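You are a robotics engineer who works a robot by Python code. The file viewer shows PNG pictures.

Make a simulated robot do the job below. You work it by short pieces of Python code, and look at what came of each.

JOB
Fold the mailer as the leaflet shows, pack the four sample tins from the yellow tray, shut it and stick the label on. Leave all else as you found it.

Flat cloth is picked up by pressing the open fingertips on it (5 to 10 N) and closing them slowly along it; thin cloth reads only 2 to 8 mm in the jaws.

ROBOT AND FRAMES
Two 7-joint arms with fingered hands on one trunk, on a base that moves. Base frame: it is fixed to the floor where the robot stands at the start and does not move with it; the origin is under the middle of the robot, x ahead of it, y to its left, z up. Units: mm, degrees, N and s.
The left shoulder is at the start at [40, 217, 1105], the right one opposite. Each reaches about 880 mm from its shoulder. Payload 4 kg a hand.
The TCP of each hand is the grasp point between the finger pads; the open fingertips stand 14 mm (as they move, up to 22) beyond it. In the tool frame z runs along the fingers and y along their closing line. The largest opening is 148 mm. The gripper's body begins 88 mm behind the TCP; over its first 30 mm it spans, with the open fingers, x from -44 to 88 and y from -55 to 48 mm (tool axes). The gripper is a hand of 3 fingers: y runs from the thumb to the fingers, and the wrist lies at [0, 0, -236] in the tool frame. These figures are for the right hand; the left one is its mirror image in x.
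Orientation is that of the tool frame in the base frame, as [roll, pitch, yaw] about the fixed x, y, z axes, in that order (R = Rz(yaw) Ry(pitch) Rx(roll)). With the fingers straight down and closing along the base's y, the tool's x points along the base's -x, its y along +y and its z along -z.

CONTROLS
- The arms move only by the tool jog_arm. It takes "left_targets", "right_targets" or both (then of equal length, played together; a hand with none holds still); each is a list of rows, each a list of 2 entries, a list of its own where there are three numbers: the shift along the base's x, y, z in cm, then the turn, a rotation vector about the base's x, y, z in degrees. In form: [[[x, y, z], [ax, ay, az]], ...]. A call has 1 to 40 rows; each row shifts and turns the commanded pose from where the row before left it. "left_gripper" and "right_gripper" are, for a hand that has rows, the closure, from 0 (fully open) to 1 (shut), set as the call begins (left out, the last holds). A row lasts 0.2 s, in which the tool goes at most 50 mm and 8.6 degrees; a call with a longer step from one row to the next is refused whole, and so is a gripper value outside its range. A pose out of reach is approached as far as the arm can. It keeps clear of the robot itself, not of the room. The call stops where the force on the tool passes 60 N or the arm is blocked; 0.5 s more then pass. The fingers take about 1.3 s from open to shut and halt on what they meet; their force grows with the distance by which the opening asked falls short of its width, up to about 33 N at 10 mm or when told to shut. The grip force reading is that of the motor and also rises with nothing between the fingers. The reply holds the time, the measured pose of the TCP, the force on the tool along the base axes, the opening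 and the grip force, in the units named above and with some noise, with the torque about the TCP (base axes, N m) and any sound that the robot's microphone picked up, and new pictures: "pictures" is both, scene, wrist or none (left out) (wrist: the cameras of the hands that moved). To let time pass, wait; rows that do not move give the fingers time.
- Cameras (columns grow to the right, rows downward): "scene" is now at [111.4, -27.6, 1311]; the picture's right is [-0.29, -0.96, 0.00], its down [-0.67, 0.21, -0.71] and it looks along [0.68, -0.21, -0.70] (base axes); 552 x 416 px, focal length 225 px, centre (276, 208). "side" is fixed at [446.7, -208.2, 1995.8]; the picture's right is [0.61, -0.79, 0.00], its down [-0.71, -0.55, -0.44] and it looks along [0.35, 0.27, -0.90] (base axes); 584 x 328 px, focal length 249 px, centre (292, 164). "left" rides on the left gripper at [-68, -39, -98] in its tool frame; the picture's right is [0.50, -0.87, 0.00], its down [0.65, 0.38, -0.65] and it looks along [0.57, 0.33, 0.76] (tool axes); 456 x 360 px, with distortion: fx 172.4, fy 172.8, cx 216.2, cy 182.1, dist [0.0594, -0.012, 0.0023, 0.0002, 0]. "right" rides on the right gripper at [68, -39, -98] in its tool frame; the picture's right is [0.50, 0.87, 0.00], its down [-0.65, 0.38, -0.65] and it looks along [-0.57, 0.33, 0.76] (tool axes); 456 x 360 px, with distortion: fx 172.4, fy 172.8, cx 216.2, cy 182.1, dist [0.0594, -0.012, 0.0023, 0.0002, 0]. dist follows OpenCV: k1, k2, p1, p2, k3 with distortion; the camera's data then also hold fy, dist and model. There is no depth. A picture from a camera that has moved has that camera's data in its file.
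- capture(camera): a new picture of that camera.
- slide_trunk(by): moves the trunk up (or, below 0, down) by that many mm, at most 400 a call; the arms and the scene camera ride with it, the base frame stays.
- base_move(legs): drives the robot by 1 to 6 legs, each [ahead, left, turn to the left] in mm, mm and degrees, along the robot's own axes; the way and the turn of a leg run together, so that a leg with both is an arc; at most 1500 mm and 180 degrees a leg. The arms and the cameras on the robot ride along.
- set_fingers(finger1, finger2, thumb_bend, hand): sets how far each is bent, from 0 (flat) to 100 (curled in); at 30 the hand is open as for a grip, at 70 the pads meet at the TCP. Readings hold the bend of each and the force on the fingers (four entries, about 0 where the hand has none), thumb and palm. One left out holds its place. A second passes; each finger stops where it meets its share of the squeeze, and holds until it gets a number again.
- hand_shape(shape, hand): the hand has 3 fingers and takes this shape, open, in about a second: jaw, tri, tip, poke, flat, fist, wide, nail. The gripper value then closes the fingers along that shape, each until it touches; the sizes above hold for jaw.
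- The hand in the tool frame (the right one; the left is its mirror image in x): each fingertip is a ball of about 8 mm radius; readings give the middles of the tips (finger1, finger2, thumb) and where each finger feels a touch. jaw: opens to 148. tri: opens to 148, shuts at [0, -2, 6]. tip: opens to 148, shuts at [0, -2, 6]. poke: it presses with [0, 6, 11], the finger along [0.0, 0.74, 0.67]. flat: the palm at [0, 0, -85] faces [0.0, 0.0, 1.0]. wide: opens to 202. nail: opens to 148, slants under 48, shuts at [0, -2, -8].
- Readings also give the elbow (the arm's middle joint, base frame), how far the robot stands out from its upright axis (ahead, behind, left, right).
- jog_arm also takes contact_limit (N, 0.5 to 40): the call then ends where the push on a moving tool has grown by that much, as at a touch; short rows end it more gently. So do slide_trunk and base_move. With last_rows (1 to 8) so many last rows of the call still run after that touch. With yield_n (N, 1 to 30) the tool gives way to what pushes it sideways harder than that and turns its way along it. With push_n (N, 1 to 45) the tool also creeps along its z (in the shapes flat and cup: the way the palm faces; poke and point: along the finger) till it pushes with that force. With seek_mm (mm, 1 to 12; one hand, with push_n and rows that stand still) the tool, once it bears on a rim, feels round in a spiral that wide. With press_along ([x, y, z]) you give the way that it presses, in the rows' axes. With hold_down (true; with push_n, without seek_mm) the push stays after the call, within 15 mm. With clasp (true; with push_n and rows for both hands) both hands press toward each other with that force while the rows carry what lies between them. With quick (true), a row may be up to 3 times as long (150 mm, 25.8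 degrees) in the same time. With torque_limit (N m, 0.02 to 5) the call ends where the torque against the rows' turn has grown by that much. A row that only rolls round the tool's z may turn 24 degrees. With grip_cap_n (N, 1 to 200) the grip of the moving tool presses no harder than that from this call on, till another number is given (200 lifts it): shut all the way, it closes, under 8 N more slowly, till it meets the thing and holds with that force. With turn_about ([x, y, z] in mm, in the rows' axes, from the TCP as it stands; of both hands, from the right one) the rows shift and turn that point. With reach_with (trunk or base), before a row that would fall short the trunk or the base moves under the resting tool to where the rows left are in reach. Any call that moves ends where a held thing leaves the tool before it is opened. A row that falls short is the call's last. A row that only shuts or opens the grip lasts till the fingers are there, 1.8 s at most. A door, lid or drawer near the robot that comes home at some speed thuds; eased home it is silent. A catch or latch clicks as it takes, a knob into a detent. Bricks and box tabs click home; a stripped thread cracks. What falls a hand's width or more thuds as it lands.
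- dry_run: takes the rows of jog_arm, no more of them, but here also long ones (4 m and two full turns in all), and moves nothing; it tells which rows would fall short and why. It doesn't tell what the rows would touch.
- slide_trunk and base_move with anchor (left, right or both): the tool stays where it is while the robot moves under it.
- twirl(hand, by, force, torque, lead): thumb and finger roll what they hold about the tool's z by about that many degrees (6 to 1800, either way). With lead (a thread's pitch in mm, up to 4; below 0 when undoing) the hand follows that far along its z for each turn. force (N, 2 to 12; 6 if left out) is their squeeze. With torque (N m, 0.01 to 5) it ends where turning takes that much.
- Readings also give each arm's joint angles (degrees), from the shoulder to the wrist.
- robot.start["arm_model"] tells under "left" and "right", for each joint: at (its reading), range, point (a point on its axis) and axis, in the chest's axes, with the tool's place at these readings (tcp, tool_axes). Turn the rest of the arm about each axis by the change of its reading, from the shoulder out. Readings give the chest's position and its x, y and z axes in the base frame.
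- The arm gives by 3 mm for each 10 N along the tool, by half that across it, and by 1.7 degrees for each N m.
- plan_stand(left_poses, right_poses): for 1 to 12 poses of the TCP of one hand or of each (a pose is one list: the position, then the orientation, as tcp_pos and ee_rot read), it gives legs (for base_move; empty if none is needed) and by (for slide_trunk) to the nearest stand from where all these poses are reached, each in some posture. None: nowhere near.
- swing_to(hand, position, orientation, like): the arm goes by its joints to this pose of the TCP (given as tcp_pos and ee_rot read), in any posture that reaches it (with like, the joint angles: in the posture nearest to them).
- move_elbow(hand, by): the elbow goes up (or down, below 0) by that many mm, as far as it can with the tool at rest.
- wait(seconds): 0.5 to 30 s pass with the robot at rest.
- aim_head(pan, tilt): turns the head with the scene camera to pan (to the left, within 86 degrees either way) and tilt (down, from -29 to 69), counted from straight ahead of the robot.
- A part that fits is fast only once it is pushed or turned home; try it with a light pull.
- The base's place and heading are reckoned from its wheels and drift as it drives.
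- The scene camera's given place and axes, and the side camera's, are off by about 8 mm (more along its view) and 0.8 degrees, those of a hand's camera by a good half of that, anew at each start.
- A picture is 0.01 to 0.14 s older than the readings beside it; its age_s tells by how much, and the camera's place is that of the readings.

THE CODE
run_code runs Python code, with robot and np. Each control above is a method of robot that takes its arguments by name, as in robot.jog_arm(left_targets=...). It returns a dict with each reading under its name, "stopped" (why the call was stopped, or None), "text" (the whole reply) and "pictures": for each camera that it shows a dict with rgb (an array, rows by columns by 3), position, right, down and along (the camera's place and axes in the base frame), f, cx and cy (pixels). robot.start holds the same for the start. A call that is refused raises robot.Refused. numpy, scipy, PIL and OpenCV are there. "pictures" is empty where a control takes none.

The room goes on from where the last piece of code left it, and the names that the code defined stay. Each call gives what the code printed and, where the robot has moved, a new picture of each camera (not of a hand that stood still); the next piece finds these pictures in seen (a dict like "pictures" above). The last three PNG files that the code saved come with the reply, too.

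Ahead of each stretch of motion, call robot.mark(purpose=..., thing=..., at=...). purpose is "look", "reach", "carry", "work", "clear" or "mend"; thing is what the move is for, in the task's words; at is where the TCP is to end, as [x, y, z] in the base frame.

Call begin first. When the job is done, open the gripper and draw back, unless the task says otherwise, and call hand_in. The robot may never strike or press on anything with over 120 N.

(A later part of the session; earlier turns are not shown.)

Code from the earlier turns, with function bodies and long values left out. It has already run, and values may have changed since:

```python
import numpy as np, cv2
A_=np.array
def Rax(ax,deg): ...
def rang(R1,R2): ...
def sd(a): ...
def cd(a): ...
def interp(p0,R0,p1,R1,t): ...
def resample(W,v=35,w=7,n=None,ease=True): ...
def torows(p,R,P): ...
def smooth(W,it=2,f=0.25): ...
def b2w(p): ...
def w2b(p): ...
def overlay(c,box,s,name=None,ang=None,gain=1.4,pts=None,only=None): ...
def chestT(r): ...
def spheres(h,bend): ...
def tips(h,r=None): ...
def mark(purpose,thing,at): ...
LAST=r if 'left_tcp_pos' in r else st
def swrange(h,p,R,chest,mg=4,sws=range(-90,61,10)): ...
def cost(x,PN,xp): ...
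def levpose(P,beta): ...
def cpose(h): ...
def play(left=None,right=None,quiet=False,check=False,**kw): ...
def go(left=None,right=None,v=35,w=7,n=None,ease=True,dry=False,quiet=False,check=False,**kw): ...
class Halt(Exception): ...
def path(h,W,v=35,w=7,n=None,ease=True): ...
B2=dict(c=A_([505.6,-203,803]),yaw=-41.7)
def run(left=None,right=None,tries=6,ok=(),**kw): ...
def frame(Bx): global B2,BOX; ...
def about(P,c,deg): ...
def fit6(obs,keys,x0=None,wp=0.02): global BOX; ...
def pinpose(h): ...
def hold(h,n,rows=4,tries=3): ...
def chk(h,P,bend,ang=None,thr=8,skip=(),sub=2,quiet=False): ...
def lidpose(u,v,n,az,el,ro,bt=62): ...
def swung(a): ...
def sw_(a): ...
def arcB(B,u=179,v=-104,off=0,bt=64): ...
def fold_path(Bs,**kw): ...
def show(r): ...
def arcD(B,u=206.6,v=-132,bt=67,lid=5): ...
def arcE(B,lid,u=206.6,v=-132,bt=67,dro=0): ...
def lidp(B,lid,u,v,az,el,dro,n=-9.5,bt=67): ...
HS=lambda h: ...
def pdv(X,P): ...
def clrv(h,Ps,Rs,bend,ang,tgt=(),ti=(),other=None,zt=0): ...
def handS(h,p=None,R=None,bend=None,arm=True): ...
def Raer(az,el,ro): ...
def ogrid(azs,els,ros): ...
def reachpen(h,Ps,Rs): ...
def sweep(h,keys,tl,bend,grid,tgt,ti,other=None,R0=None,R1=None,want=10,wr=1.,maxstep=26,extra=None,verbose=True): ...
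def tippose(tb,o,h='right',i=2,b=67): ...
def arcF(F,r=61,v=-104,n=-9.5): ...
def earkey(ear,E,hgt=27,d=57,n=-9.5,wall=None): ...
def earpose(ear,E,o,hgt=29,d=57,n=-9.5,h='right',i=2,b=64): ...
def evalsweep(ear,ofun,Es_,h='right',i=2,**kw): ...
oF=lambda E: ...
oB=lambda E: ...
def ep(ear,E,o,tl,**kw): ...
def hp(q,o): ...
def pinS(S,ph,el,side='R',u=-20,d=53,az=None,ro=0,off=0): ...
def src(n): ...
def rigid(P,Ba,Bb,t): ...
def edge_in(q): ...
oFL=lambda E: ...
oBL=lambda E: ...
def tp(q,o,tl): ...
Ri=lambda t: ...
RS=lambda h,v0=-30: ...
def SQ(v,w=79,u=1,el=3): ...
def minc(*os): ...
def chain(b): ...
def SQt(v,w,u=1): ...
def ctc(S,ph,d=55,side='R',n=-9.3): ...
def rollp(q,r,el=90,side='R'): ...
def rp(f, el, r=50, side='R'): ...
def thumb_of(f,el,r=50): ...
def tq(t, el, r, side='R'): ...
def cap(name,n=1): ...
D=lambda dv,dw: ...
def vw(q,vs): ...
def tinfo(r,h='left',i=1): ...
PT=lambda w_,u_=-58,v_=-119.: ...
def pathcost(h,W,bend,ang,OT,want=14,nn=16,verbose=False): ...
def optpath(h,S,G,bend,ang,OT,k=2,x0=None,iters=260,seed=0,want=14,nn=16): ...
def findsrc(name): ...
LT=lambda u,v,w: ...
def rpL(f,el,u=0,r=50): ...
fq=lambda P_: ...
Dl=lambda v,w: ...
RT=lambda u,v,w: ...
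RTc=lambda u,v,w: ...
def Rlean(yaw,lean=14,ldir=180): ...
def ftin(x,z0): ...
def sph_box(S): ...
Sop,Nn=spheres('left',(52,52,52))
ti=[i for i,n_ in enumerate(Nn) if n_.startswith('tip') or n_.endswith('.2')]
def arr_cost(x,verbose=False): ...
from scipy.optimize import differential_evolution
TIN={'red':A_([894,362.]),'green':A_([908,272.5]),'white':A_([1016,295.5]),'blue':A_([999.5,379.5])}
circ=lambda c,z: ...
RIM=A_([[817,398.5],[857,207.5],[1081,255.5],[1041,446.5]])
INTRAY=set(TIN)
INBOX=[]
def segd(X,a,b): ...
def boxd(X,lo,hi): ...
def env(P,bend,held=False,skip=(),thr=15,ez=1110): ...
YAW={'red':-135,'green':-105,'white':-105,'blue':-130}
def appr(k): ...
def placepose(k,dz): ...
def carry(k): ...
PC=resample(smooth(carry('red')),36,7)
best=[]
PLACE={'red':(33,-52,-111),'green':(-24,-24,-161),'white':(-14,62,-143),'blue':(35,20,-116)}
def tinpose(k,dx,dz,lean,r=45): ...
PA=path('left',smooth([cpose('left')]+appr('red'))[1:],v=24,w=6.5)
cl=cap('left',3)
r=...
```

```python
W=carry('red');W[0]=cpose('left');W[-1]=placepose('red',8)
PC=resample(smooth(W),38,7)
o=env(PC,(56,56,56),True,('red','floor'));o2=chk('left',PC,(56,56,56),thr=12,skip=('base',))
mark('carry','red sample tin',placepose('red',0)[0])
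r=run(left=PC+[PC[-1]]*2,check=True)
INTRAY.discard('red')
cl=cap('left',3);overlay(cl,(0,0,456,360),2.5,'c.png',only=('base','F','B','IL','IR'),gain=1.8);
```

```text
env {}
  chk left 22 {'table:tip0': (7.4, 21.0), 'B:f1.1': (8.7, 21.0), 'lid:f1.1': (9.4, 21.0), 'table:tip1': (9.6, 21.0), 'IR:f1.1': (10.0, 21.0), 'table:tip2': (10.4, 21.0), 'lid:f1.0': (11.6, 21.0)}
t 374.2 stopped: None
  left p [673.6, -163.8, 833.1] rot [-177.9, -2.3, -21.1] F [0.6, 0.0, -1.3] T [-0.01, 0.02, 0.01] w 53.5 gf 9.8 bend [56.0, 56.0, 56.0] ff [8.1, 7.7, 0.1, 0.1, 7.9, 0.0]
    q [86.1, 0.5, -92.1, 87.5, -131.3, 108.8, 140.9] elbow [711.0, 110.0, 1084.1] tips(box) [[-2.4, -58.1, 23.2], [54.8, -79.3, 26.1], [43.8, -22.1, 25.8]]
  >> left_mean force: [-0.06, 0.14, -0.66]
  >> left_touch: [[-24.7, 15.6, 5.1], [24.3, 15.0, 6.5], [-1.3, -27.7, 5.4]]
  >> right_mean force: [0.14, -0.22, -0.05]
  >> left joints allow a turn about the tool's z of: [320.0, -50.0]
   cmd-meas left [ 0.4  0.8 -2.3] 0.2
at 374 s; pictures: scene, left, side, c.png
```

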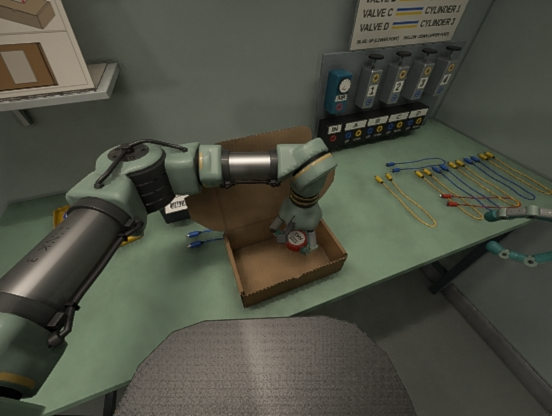

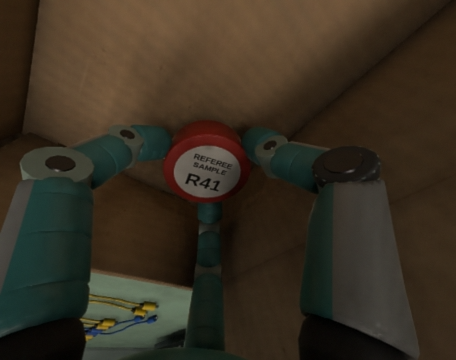

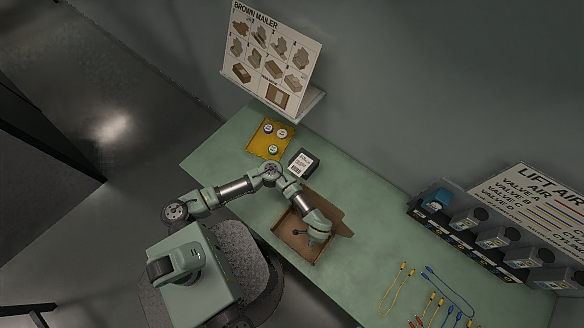

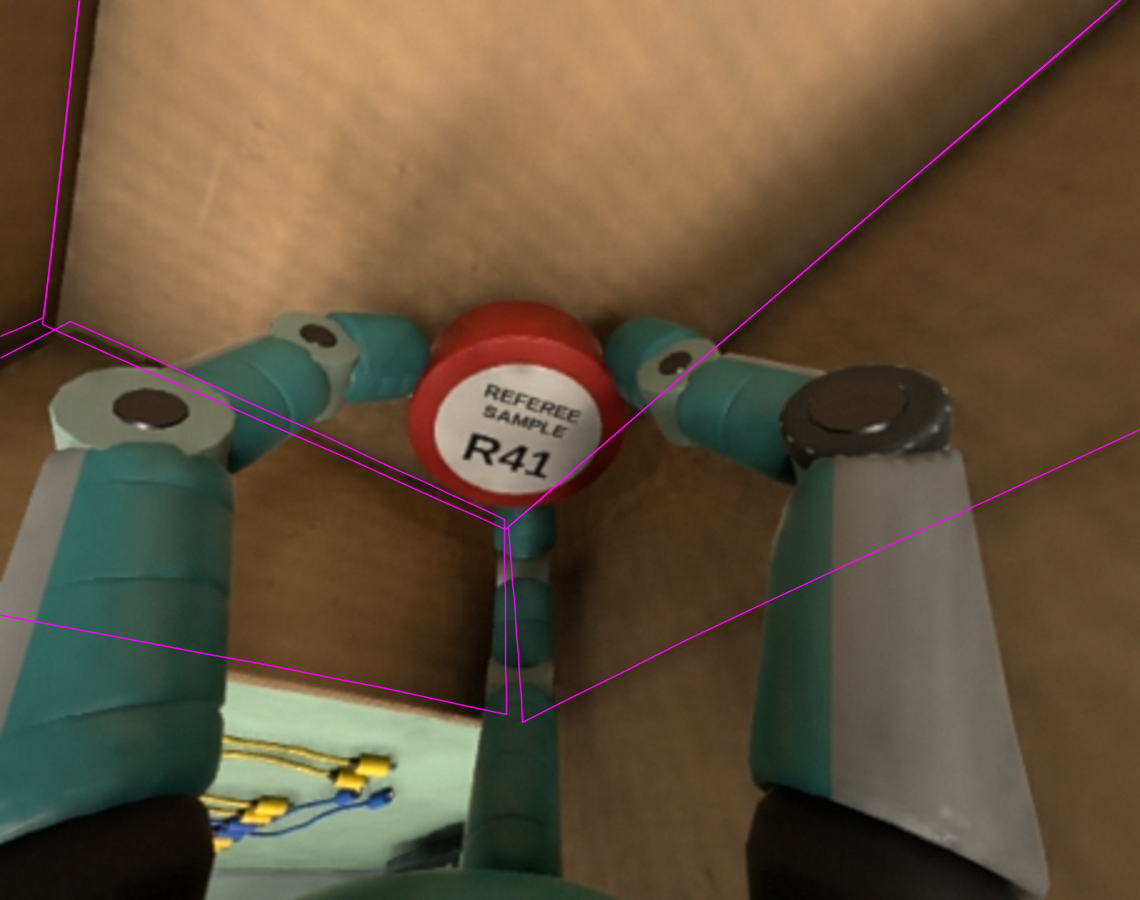

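```python
pc,Rc=cpose('left')
r=run(left=[(pc+[0,0,-6],Rc),(pc+[0,0,-10],Rc)])
def goto(k,kprev):
    p,R=cpose('left');A=appr(k)
    W=[(p,R),(p+[0,0,45],R),(p+[0,0,82],R),(A_([min(p[0],645),p[1]+14,930.]),R),(A_([632,105,935.]),interp(p,R,*A[0],.3)[1]),(A_([740,255,915.]),interp(p,R,*A[0],.75)[1])]+A
    return W
def release(k):
    mark('clear',k+' sample tin',cpose('left')[0]+[0,0,100])
    r=run(left=[cpose('left')],left_gripper=0.55);c=w2b(tips('left').mean(0));INBOX.append(tips('left').mean(0)[:2]);print('left at',c.round(1));return r
r=release('red')
Wg=smooth(goto('green','red'));PG=resample(Wg[:-10],40,7.5,ease=False);PG=PG+resample(Wg[-11:],16,6)
o=env(PG,(52,52,52),False,('floor',));o2=chk('left',PG,(52,52,52),thr=10,skip=('base',));print(len(PG),[round(np.linalg.norm(a[0]-b_[0])) for a,b_ in zip([cpose('left')]+PG[:-1],PG)])
print(robot.dry_run(left_targets=torows(*cpose('left'),PG))['text'][:200])
```

```text
t 375.0 stopped: None
  left p [672.5, -163.4, 822.9] rot [-177.8, -2.4, -21.2] F [-0.4, 0.6, 2.9] T [0.02, -0.02, 0.05] w 53.8 gf 9.4 bend [56.0, 56.0, 56.0] ff [8.4, 8.3, 0.0, 0.0, 8.2, 0.0]
    q [85.2, 0.5, -92.6, 87.4, -132.0, 108.1, 141.3] elbow [708.2, 110.0, 1075.9] tips(box) [[-3.5, -57.6, 13.0], [53.7, -79.0, 15.9], [42.7, -21.3, 15.8]]
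  >> left_touch: [[-24.8, 16.1, 5.6], [25.1, 14.1, 6.4], [-1.8, -28.4, 5.4]]
  >> left joints allow a turn about the tool's z of: [320.0, -50.0]
   cmd-meas left [ 1.5  0.4 -2.1] 0.3
t 376.3 stopped: None
  left p [672.3, -163.6, 820.9] rot [-177.7, -2.4, -21.2] F [-0.4, 0.4, 0.9] T [0.01, -0.02, 0.0] w 66.7 gf 0.1 bend [52.0, 52.0, 52.0] ff [0.0, 0.1, 0.0, 0.1, 0.1, 0.0]
    q [85.1, 0.5, -92.6, 87.4, -132.0, 108.1, 141.3] elbow [708.2, 108.8, 1076.0] tips(box) [[-7.8, -59.1, 9.2], [57.4, -84.8, 13.5], [46.1, -13.4, 13.0]]
  >> left_mean force: [-0.02, 0.19, 1.32]
  >> right_mean force: [0.12, -0.01, 0.07]
  >> left joints allow a turn about the tool's z of: [320.0, -50.0]
   cmd-meas left [ 1.7  0.6 -0.1] 0.4
left at [ 31.9 -52.4  11.9]
  env {'in0': (12.8, 'tip0', 0.0), 'rim': (7.1, 'f0.2', 22.0), 'green': (3.5, 'tip1', 20.5)}
  chk left 23 {'table:tip0': (-0.4, 22.0), 'table:tip2': (2.3, 22.0), 'table:tip1': (3.3, 22.0), 'table:f0.2': (5.2, 22.0), 'table:f2.2': (8.0, 22.0), 'table:f1.2': (8.9, 22.0)}
23 [38, 38, 35, 38, 38, 38, 38, 38, 38, 38, 38, 38, 38, 38, 38, 38, 38, 38, 7, 14, 14, 14, 7]
every row is in reach
left fingertips at the last pose, as now bent (base frame): [[867.0, 264.0, 817.0], [934.0, 245.0, 821.0], [916.0, 314.0, 819.0]]
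at 376 s; pictures: scene, left, side
```

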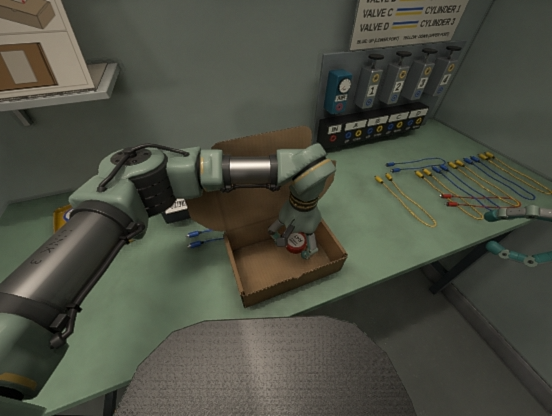

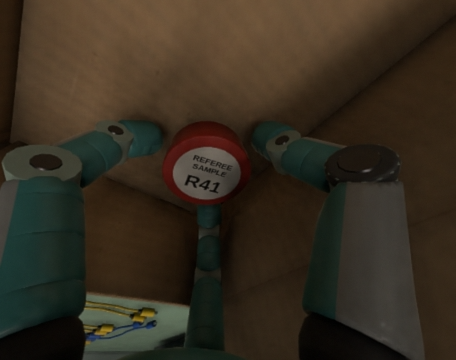

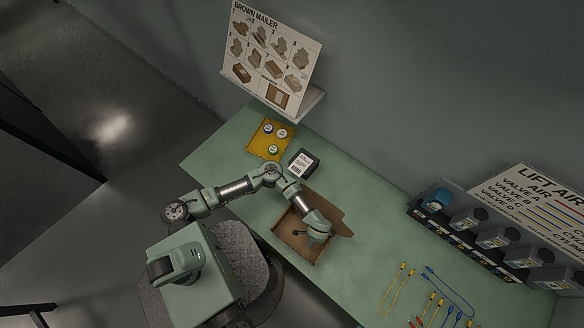

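```python
def timed(W,v=42,w=7.5,a0=(.3,.65),a1=(.75,.55,.38,.25,.12)):
    c=[max(np.linalg.norm(W[i+1][0]-W[i][0])/v,rang(W[i+1][1],W[i][1])/w,1e-6) for i in range(len(W)-1)];s=np.r_[0,np.cumsum(c)];tot=s[-1]
    m=max(0,int(np.ceil(tot-sum(a0)-sum(a1))));wt=np.r_[a0,np.ones(m),a1];q=np.cumsum(wt)/wt.sum()*tot;out=[]
    for x in q:
        i=min(np.searchsorted(s,x,side='right')-1,len(c)-1);out.append(interp(*W[i],*W[i+1],min(1,(x-s[i])/c[i])))
    return out
PG=timed(smooth(goto('green','red')))
o=env(PG,(50,50,50),False,('floor',));o2=chk('left',PG[1:-3],(50,50,50),thr=10,skip=('base',));print(len(PG))
if minc(o,o2)>3:
    mark('reach','green sample tin',PG[-1][0])
    r=run(left=PG,left_gripper=0.5,check=True);print(tips('left').round(1))
    cl=cap('left',3);overlay(cl,(0,0,456,360),2.5,'c.png',ang=False,gain=1.8,pts=sum([circ(TIN[k],826) for k in INTRAY],[]))
    if abs(r['left_force'][2])<4:
        r=run(left=[cpose('left')],left_gripper=1.0,grip_cap_n=10);print(r['left_fingertips'])
```

```text
env {'in0': (6.5, 'tip0', 0.0), 'rim': (3.9, 'f0.2', 21.0), 'green': (7.7, 'tip0', 21.0)}
  chk left 18 {'B:f1.2': (8.5, 0.0), 'B:tip1': (8.8, 0.0), 'lid:f1.1': (8.8, 0.0), 'B:f1.1': (8.9, 0.0)}
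22
t 381.1 stopped: None
  left p [906.2, 275.4, 825.7] rot [-179.4, -2.9, -15.1] F [0.1, 1.1, -0.1] T [-0.02, -0.01, 0.02] w 74.5 gf 0.1 bend [50.0, 50.0, 50.0] ff [0.0, 0.0, 0.0, 0.0, 0.1, 0.0]
    q [86.3, 58.2, -93.0, 85.9, -123.4, 97.6, 93.1] elbow [679.6, 463.3, 1091.0] tips(box) [[216.7, 377.0, 14.7], [291.7, 356.5, 20.2], [272.0, 432.4, 18.0]]
  >> left joints allow a turn about the tool's z of: [270.0, -100.0]
   cmd-meas left [-0.1 -1.4 -1.6] 0.2
[[862.8 264.1 817.7]
 [937.6 242.7 823.2]
 [918.8 318.9 821. ]]
t 382.9 stopped: None
  left p [906.1, 275.1, 825.3] rot [-179.4, -3.1, -15.0] F [-0.6, 0.1, -0.1] T [0.02, 0.01, 0.03] w 54.3 gf 10.2 bend [56.0, 56.0, 55.0] ff [8.0, 8.3, 0.0, 0.0, 8.3, 0.0]
    q [86.3, 58.2, -93.0, 86.0, -123.5, 97.5, 93.3] elbow [679.6, 463.3, 1091.0] tips(box) [[227.1, 379.4, 13.9], [284.6, 363.5, 18.7], [268.9, 421.0, 17.4]]
  >> left_mean force: [0.02, -0.15, 0.23]
  >> left_touch: [[-24.9, 13.9, 5.0], [25.6, 13.8, 5.8], [0.3, -27.9, 5.7]]
  >> right_mean force: [-0.1, -0.03, 0.06]
  >> left joints allow a turn about the tool's z of: [270.0, -100.0]
   cmd-meas left [ 0.  -1.1 -1.2] 0.3
[[-29.9, 17.0, 6.6], [30.0, 18.2, 5.0], [0.5, -33.7, 5.3]]
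at 383 s; pictures: scene, left, side, c.png
```

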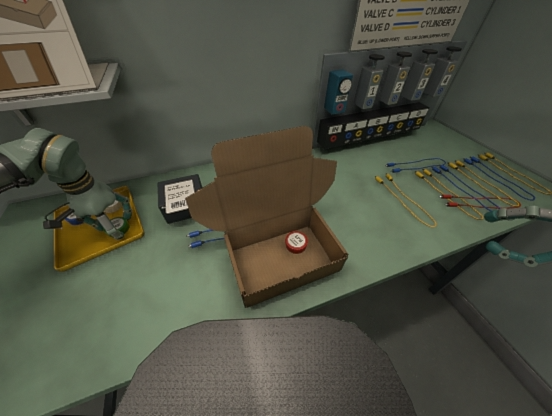

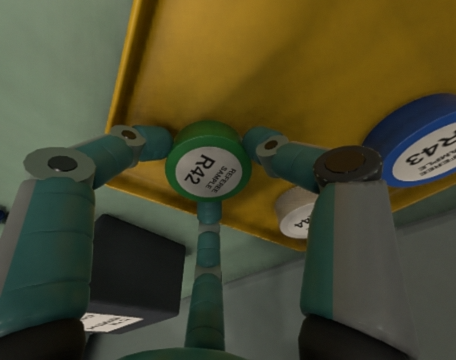

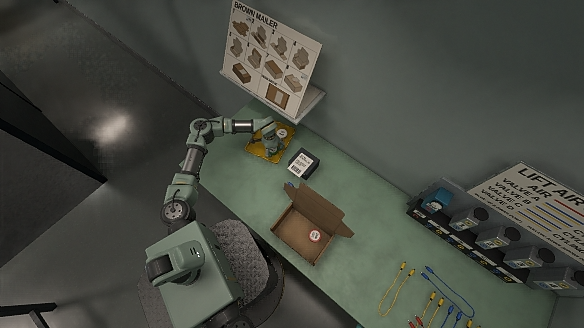

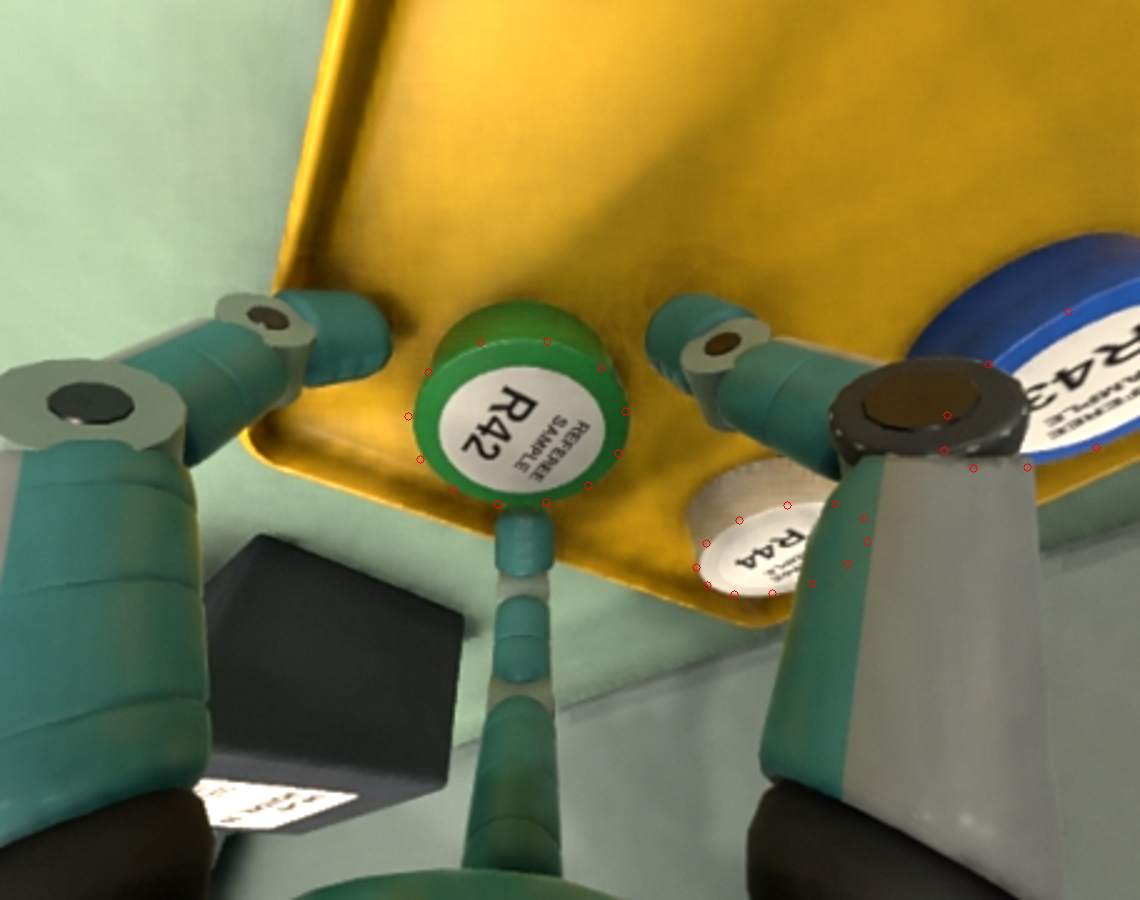

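```python
def carryrun(k):
    W=carry(k);W[0]=cpose('left');W[-1]=placepose(k,-0.5)
    W[-4]=(A_([min(W[-1][0][0],645),W[-1][0][1]+12,930.]),W[-1][1])
    PC=timed(smooth(W),40,7.5,a0=(.15,.3,.6) if k in('red','green') else (.2,.3,.45,.6,.8))
    o=env(PC[1:],(56,56,56),True,(k,'floor'));o2=chk('left',PC[:-2],(56,56,56),thr=10,skip=('base',));print(len(PC))
    assert minc(o,o2)>1.5 and o.get('shelf',(99,))[0]>9
    mark('carry',k+' sample tin',PC[-1][0])
    r=run(left=PC,check=True);INTRAY.discard(k);return r
r=carryrun('green')
if -2<r['left_force'][2]<10: r=release('green')
for k in ('white',):
    PG=timed(smooth(goto(k,'')),a1=(.8,.65,.55,.5,.45,.35,.2));o=env(PG,(50,50,50),False,('floor',),thr=25);o2=chk('left',PG[1:-3],(50,50,50),thr=10,skip=('base',));print(len(PG))
    print([round((p-236*R[:,2])[2]+52) for p,R in PG[-10:]],[round((p-236*R[:,2])[0]) for p,R in PG[-10:]])
    print(robot.dry_run(left_targets=torows(*cpose('left'),PG))['text'][:200])
```

```text
env {'in0': (3.6, 'tin', 19.5)}
  chk left 21 {'table:tip0': (6.4, 0.0), 'F:f0.1': (8.1, 20.0), 'table:tip2': (8.9, 0.0), 'table:tip1': (9.8, 0.0)}
23
t 387.9 stopped: None
  left p [615.5, -132.9, 824.3] rot [-179.4, -3.0, -70.7] F [0.5, -0.3, 0.9] T [0.02, 0.01, -0.02] w 54.1 gf 10.1 bend [57.0, 56.0, 55.0] ff [8.2, 7.9, 0.1, 0.0, 9.1, 0.1]
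    q [86.2, 5.0, -94.9, 105.1, -129.5, 101.6, 108.4] elbow [720.4, 136.4, 1087.6] tips(box) [[-51.2, -1.1, 15.0], [-31.7, -57.0, 18.4], [6.3, -12.1, 15.7]]
  >> left_touch: [[-24.5, 13.0, 4.8], [27.1, 13.8, 6.0], [0.4, -29.4, 6.1]]
  >> left joints allow a turn about the tool's z of: [290.0, -90.0]
   cmd-meas left [ 1.9 -1.  -2. ] 0.4
t 389.0 stopped: None
  left p [615.3, -132.9, 824.0] rot [-179.4, -3.1, -70.8] F [1.4, 0.1, -1.2] T [0.0, 0.05, -0.01] w 67.1 gf 0.1 bend [51.0, 52.0, 52.0] ff [0.8, 0.1, 0.0, 0.0, 0.0, 0.0]
    q [86.1, 5.0, -95.0, 105.2, -129.6, 101.6, 108.4] elbow [720.4, 136.4, 1087.6] tips(box) [[-58.5, 4.4, 13.9], [-32.9, -62.4, 18.2], [12.9, -9.2, 15.7]]
  >> left_mean force: [1.02, -0.04, 0.36]
  >> left_touch: [[-56.1, 40.1, -45.3], -, -]
  >> right_mean force: [0.08, -0.14, 0.3]
  >> left joints allow a turn about the tool's z of: [290.0, -90.0]
   cmd-meas left [ 2.1 -1.  -1.7] 0.3
left at [-26.2 -22.4  15.9]
  env {'in0': (8.3, 'tip2', 0.0), 'in1': (5.0, 'tip0', 0.0), 'rim': (4.5, 'f1.2', 25.0), 'white': (7.1, 'tip1', 21.0), 'blue': (8.1, 'tip2', 19.5), 'shelf': (12.6, 'wrist', 20.5)}
  chk left 22 {'table:tip0': (0.5, 21.0), 'table:f0.2': (6.0, 21.0), 'F:f0.1': (9.6, 0.0)}
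26
[1147, 1133, 1121, 1116, 1115, 1115, 1115, 1114, 1113, 1112] [784, 822, 862, 900, 935, 953, 970, 984, 995, 1002]
left hand would fall short: row 10, 11 (row 10: joint 4 at its end (1 is at the shoulder); short by 19.0 mm and 2.0 degrees; another posture of the arm reaches the last pose; with reach_with the robot
at 389 s; pictures: scene, left, side
```

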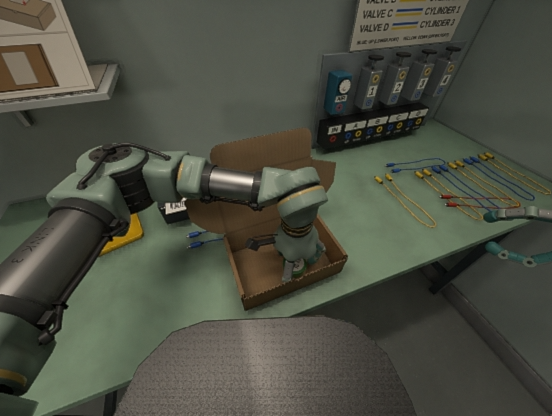

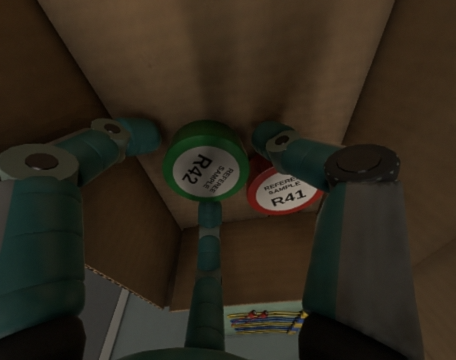

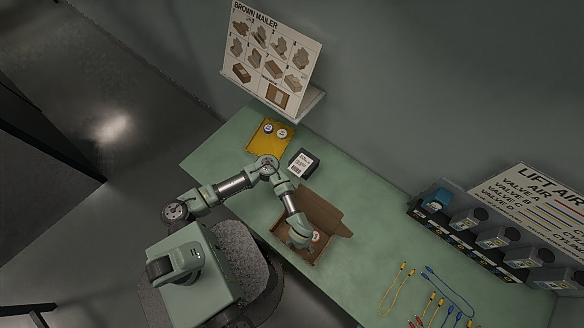

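```python
def goto(k,du=0):
    p,R=cpose('left');A=appr(k);Rv=Rlean(YAW[k],3)
    return [(p,R),(p+[du,0,20],R),(p+[du,0,82],R),(A_([min(p[0]+du+10,648),p[1]+14,930.]),R),(A_([642,105,935.]),interp(p,R,p,Rv,.55)[1]),(A_([745,255,915.]),Rlean(YAW[k],12))]+A
k='white';PG=timed(smooth(goto(k,4)),a1=(.8,.65,.55,.5,.45,.35,.2));o=env(PG,(50,50,50),False,('floor',),thr=25);o2=chk('left',PG[1:-3],(50,50,50),thr=10,skip=('base',))
j=max(i for i,(p,R) in enumerate(PG) if (p-236*R[:,2])[0]<865);print(len(PG),j)
d=robot.dry_run(left_targets=torows(*cpose('left'),PG))['text'];print(d[:200])
if 'every row' in d:
    mark('reach','white sample tin',PG[-1][0])
    r=run(left=PG[:j]+[interp(*PG[j-1],*PG[j],.65),PG[j]])
    cl=cap('left',3);cs=cap('scene',3);overlay(cl,(0,0,456,360),2.5,'c.png',ang=False,gain=1.8,pts=sum([circ(TIN[k],826) for k in INTRAY],[]));overlay(cs,(160,130,380,330),5.2,'s.png',pts=sum([circ(c,825) for c in INBOX],[]));
```

```text
env {'in0': (7.7, 'tip2', 0.0), 'in1': (3.3, 'tip0', 0.0), 'rim': (4.5, 'f1.2', 25.0), 'white': (7.1, 'tip1', 21.0), 'blue': (8.1, 'tip2', 19.5), 'shelf': (12.6, 'wrist', 20.5)}
  chk left 22 {'table:tip0': (0.5, 21.0), 'table:f0.2': (6.0, 21.0)}
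26 18
every row is in reach
left fingertips at the last pose, as now bent (base frame): [[972.0, 287.0, 817.0], [1042.0, 269.0, 821.0], [1024.0, 337.0, 819.0]]
t 394.3 stopped: None
  left p [955.6, 297.0, 853.9] rot [-173.4, -22.5, -16.3] F [0.7, 0.0, -0.5] T [0.0, 0.0, -0.01] w 67.0 gf 0.2 bend [52.0, 52.0, 52.0] ff [0.0, 0.0, 0.0, 0.0, 0.0, 0.1]
    q [84.0, 64.0, -88.0, 94.2, -136.6, 85.5, 103.7] elbow [661.4, 492.6, 1090.0] tips(box) [[274.8, 399.3, 29.5], [337.5, 383.2, 58.0], [321.0, 451.1, 50.1]]
  >> left joints allow a turn about the tool's z of: [290.0, -90.0]
   cmd-meas left [ 2.2  0.  -1.4] 0.2
at 394 s; pictures: scene, left, side, c.png, s.png
```

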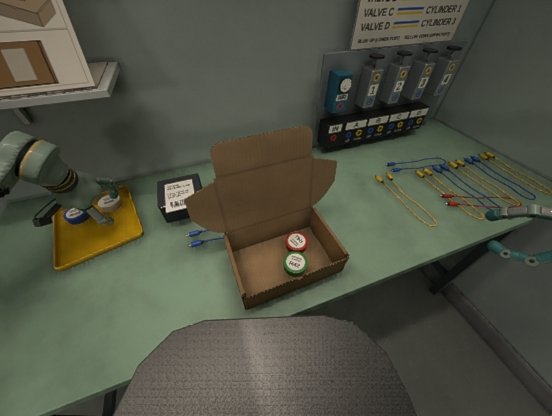

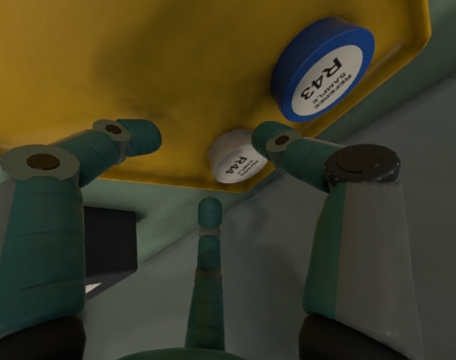

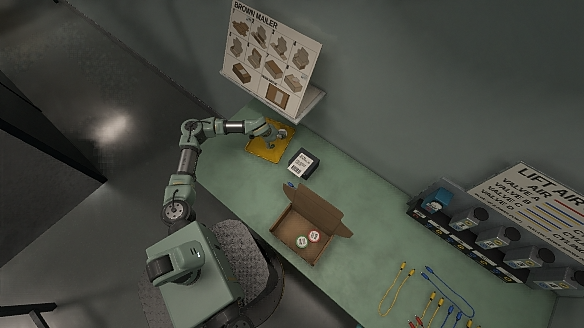

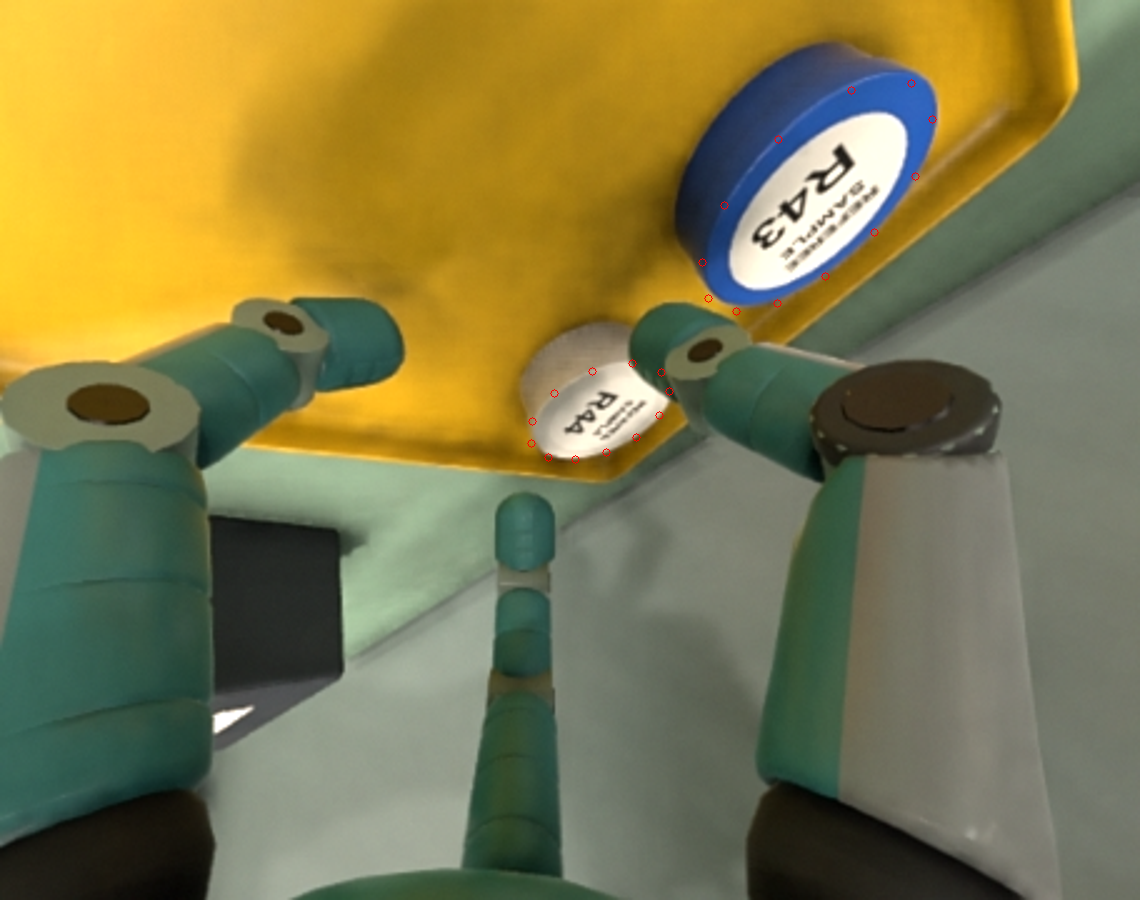

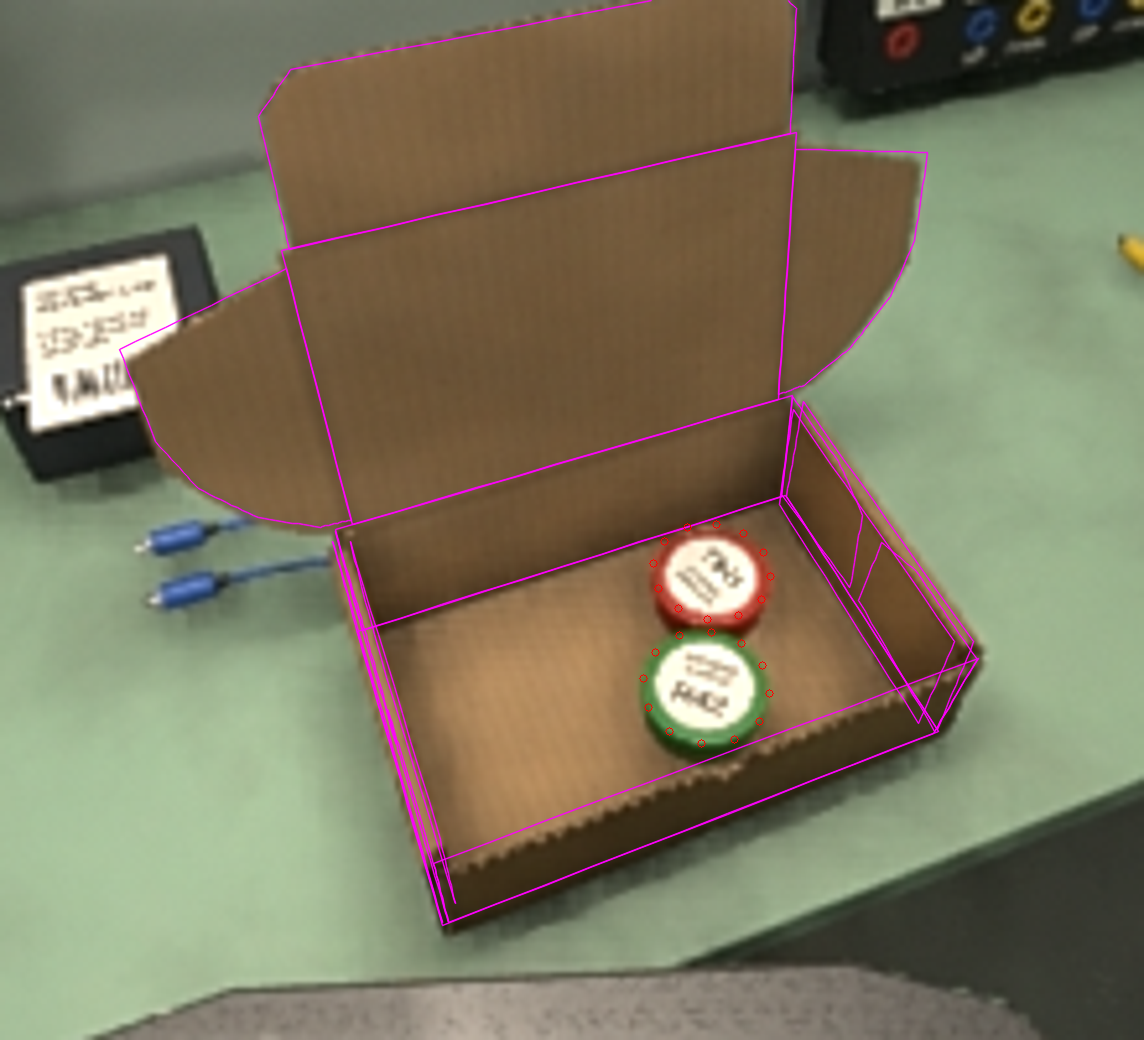

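```python
frame(dict(c=B2['c']+[-3,-1.5,0],yaw=B2['yaw']+0.2));INBOX[:]=[c+[-2,-0.5] for c in INBOX]
TIN['white']=TIN['white']+[1.5,1];TIN['blue']=TIN['blue']+[1,2]
def tinpose(k,dx,dz,lean,r=45):
    R=Rlean(YAW[k],lean);c=TIN[k]
    return A_([c[0]-r+dx+r*cd(lean)-6*sd(lean),c[1],814.8+dz+r*sd(lean)+6*cd(lean)]),R
P=timed(smooth([cpose('left')]+appr('white')[2:]),20,5,a0=(.5,),a1=(.7,.4))
o=env(P,(50,50,50),False,('floor',),thr=25)
r=run(left=P,left_gripper=0.5,check=True);print(tips('left').round(1))
cl=cap('left',3);overlay(cl,(0,0,456,360),2.5,'c.png',ang=False,gain=1.8,pts=sum([circ(TIN[k],826) for k in INTRAY],[]))
if abs(r['left_force'][2])<4:
    r=run(left=[cpose('left')],left_gripper=1.0,grip_cap_n=10);print(r['left_fingertips'])
```

```text
env {'white': (6.8, 'tip1', 3.5), 'blue': (8.8, 'tip2', 1.5), 'shelf': (13.6, 'wrist', 3.5), 'rim': (5.1, 'f1.2', 7.0)}
t 397.3 stopped: None
  left p [1014.4, 300.1, 823.7] rot [-179.2, -2.8, -15.1] F [0.3, 0.6, -0.1] T [0.0, -0.04, -0.01] w 73.7 gf 0.0 bend [50.0, 50.0, 50.0] ff [0.0, 0.0, 0.1, 0.0, 0.1, 0.0]
    q [86.2, 41.0, -92.2, 40.3, -119.3, 98.3, 64.0] elbow [725.4, 361.9, 1087.2] tips(box) [[328.8, 402.2, 12.2], [404.5, 384.1, 17.4], [383.1, 458.3, 15.3]]
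  >> left joints allow a turn about the tool's z of: [240.0, -110.0]
   cmd-meas left [ 1.2 -2.1 -0.6] 0.1
[[ 970.8  287.6  815.2]
 [1046.4  269.   820.4]
 [1025.6  343.4  818.3]]
t 399.0 stopped: None
  left p [1014.3, 299.9, 823.2] rot [-179.2, -2.8, -15.1] F [-0.9, 0.0, 0.0] T [0.01, 0.02, 0.0] w 54.1 gf 10.4 bend [56.0, 56.0, 56.0] ff [8.6, 7.9, 0.0, 0.0, 8.4, 0.0]
    q [86.2, 41.0, -92.2, 40.3, -119.3, 98.3, 64.0] elbow [725.4, 361.9, 1087.2] tips(box) [[338.6, 404.3, 14.2], [396.8, 389.5, 16.8], [381.2, 446.0, 16.1]]
  >> left_mean force: [0.08, -0.01, 0.01]
  >> left_touch: [[-25.8, 14.6, 5.2], [25.4, 15.1, 4.9], [0.0, -27.5, 3.7]]
  >> right_mean force: [0.06, 0.04, 0.04]
  >> left joints allow a turn about the tool's z of: [240.0, -110.0]
   cmd-meas left [ 1.3 -1.9 -0.1] 0.1
[[-30.1, 18.7, 4.3], [30.0, 18.3, 4.6], [0.6, -32.4, 4.6]]
at 399 s; pictures: scene, left, side, c.png
```

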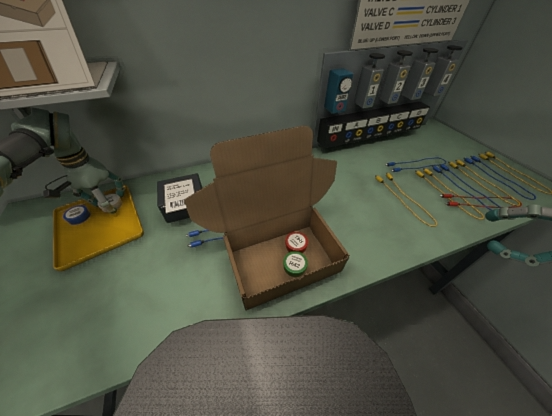

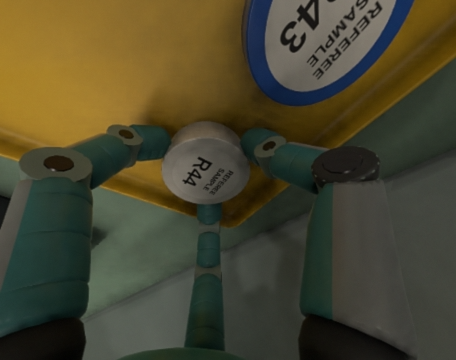

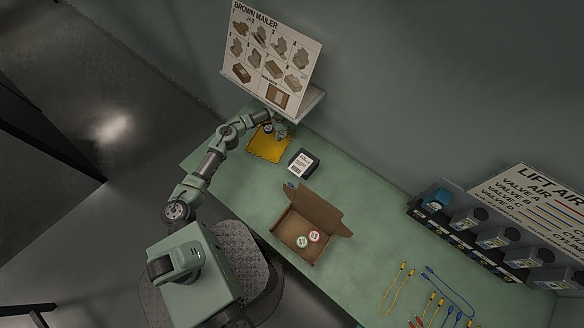

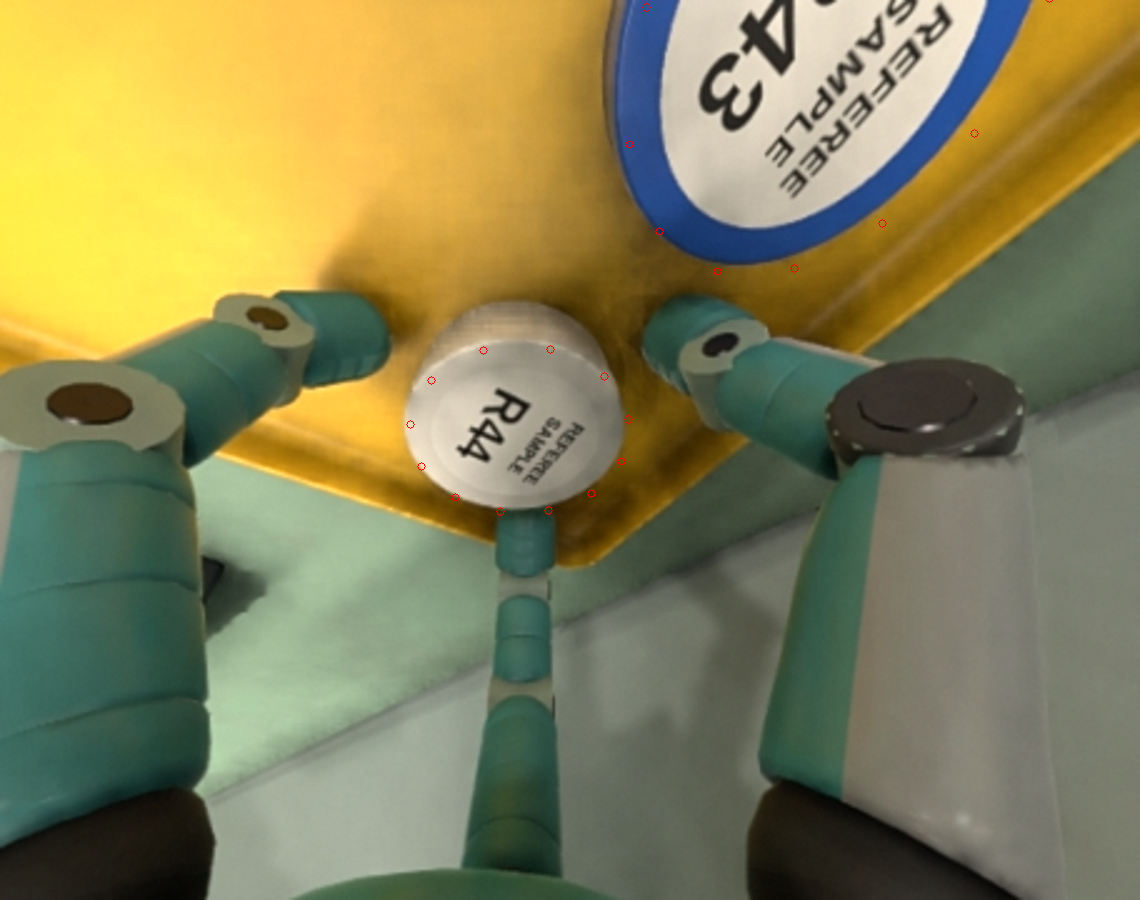

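```python
Sop2=Sop.copy()
for i,n_ in enumerate(Nn):
    if n_.endswith('.1') or n_.endswith('.0'): Sop2[i,3]+=4
PRE=[w2b([*c,0])[:2] for c in INBOX];print(PRE)
def arr2(x,verbose=False):
    X=x.reshape(2,3);out=[];prev=list(PRE)
    for k,(u,v,yw) in zip(('white','blue'),X):
        R=Rax([0,0,1],yw-YAW[k])@Rlean(YAW[k],3);S=np.c_[A_([u,v,20])+Sop2[:,:3]@R.T,Sop2[:,3]];c=[sph_box(S).min(),(110-abs(v)-29)-10,(u+75-29)-12,75-u-29+2]
        for q in prev:
            c.append(np.hypot(u-q[0],v-q[1])-58+2);T=S[ti];c.append((np.hypot(np.maximum(0,np.hypot(T[:,0]-q[0],T[:,1]-q[1])-29),np.maximum(0,T[:,2]-23))-T[:,3]).min())
        out.append(min(c));prev.append((u,v))
    if verbose: print(X.round(),np.round(out,1))
    return -min(out)-0.02*np.mean(out)+0.005*np.abs(X[:,2]+120).mean()
res_=[]
for seed in range(3):
    s=differential_evolution(arr2,[(-40,48),(-72,72),(-215,-100)]*2,seed=seed,maxiter=120,popsize=12,polish=False,tol=1e-3);arr2(s.x,True);res_.append((s.fun,s.x))
```

```text
[array([ 32.7, -51.5]), array([-25.2, -21.3])]
[[  37.   21. -120.]
 [  -8.   63. -150.]] [6.3 6.3]
[[  37.   21. -120.]
 [  -8.   63. -150.]] [6.3 6.3]
[[ -30.   39. -188.]
 [  25.   61. -143.]] [3.7 3.7]
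at 399 s; pictures: none, as the robot has not moved
```

```python
PLACE['white']=(37,21,-120);PLACE['blue']=(-8,63,-150)
def carry(k):
    G=tinpose(k,0,0,3);T=placepose(k,108)
    W=[G,tinpose(k,-2,5,8,37),tinpose(k,-22,7,19,37),tinpose(k,-85,22,20,37),tinpose(k,-150,55,17,37)]
    W+=[(A_([745,262,925.]),interp(*W[-1],*T,.45)[1]),(A_([640,105,935.]),interp(*W[-1],*T,.9)[1]),(A_([min(T[0][0],645),T[0][1]+12,930.]),T[1]),placepose(k,85),placepose(k,25),placepose(k,0)]
    return W
r=carryrun('white')
if -2<r['left_force'][2]<10: r=release('white')
```

```text
env {'shelf': (11.3, 'wrist', 1.5), 'blue': (14.8, 'f2.2', 2.0), 'in0': (8.4, 'f1.2', 24.0), 'in1': (10.4, 'f0.2', 24.0)}
  chk left 24 {'table:tip0': (1.2, 0.0), 'table:tip2': (4.5, 0.0), 'table:tip1': (5.7, 0.0), 'table:f0.2': (6.6, 0.0)}
26
Traceback (most recent call last):
  File "code258", line 7, in <module>
    r=carryrun('white')
  File "code254", line 6, in carryrun
    assert minc(o,o2)>1.5 and o.get('shelf',(99,))[0]>9
           ^^^^^^^^^^^^^^^^^^^^^^^^^^^^^^^^^^^^^^^^^^^^
AssertionError
at 399 s; pictures: none, as the robot has not moved
```

```python
def carryrun(k):
    W=carry(k);W[0]=cpose('left');W[-1]=placepose(k,-0.3)
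    PC=timed(smooth(W),40,7.5,a0=(.2,.35,.5,.65,.8))
    o=env(PC[1:],(56,56,56),True,(k,'floor'));o2={a:b_ for a,b_ in chk('left',PC[:-2],(56,56,56),thr=10,skip=('base',)).items() if 'table' not in a}
    assert minc(o,o2)>1.5 and o.get('shelf',(99,))[0]>9
    mark('carry',k+' sample tin',PC[-1][0])
    r=run(left=PC,check=True);INTRAY.discard(k);return r
r=carryrun('white')
if -2<r['left_force'][2]<10: r=release('white')
k='blue';PG=timed(smooth(goto(k,-2)),a1=(.8,.65,.55,.5,.45,.35,.2));o=env(PG,(50,50,50),False,('floor',),thr=25);o2=chk('left',PG[1:-3],(50,50,50),thr=10,skip=('base',))
print(robot.dry_run(left_targets=torows(*cpose('left'),PG))['text'][:200])
```

```text
env {'shelf': (11.2, 'wrist', 1.5), 'blue': (14.6, 'f2.2', 2.0), 'in0': (8.4, 'f1.2', 24.0), 'in1': (10.4, 'f0.2', 24.0)}
  chk left 24 {'table:tip0': (1.2, 0.0), 'table:tip2': (4.4, 0.0), 'table:tip1': (5.6, 0.0), 'table:f0.2': (6.6, 0.0)}
t 405.2 stopped: None
  left p [674.2, -90.8, 822.9] rot [-179.4, -2.9, -29.9] F [-1.2, 1.2, -0.4] T [0.0, -0.01, 0.0] w 53.9 gf 10.0 bend [56.0, 56.0, 56.0] ff [7.5, 8.6, 0.0, 0.1, 8.9, 0.1]
    q [85.6, 13.1, -92.5, 104.8, -132.1, 106.5, 138.2] elbow [734.7, 184.1, 1073.5] tips(box) [[0.8, 21.7, 13.4], [54.1, -8.0, 16.5], [51.8, 49.3, 15.7]]
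  >> left_touch: [[-24.8, 14.4, 5.0], [26.2, 14.7, 4.7], [-0.4, -27.0, 4.5]]
  >> left joints allow a turn about the tool's z of: [320.0, -60.0]
   cmd-meas left [ 1.5 -0.4 -1.4] 0.2
t 406.4 stopped: None
  left p [674.3, -90.8, 823.1] rot [-179.4, -2.9, -29.9] F [0.4, 0.2, 0.2] T [-0.03, -0.03, 0.01] w 66.6 gf 0.0 bend [53.0, 52.0, 52.0] ff [0.0, 0.0, 0.1, 0.0, 0.0, 0.0]
    q [85.6, 13.1, -92.4, 104.8, -132.0, 106.5, 138.2] elbow [732.4, 186.6, 1072.5] tips(box) [[-5.4, 20.3, 12.3], [56.8, -13.9, 17.1], [55.9, 57.1, 15.1]]
  >> left_mean force: [0.13, 0.03, -0.16]
  >> right_mean force: [-0.01, -0.21, 0.11]
  >> left joints allow a turn about the tool's z of: [320.0, -60.0]
   cmd-meas left [ 1.4 -0.4 -1.6] 0.2
left at [35.7 21.2 14.9]
  env {'in0': (4.9, 'f1.2', 0.0), 'in1': (7.1, 'f0.2', 0.0), 'in2': (7.6, 'tip0', 0.0), 'rim': (6.6, 'f2.2', 25.0), 'blue': (6.8, 'tip2', 19.5), 'shelf': (13.8, 'wrist', 21.5)}
  chk left 22 {'table:tip0': (-0.6, 21.0), 'table:f0.2': (4.8, 21.0)}
every row is in reach
left fingertips at the last pose, as now bent (base frame): [[958.0, 390.0, 816.0], [1012.0, 345.0, 820.0], [1024.0, 414.0, 819.0]]
at 406 s; pictures: scene, left, side
```

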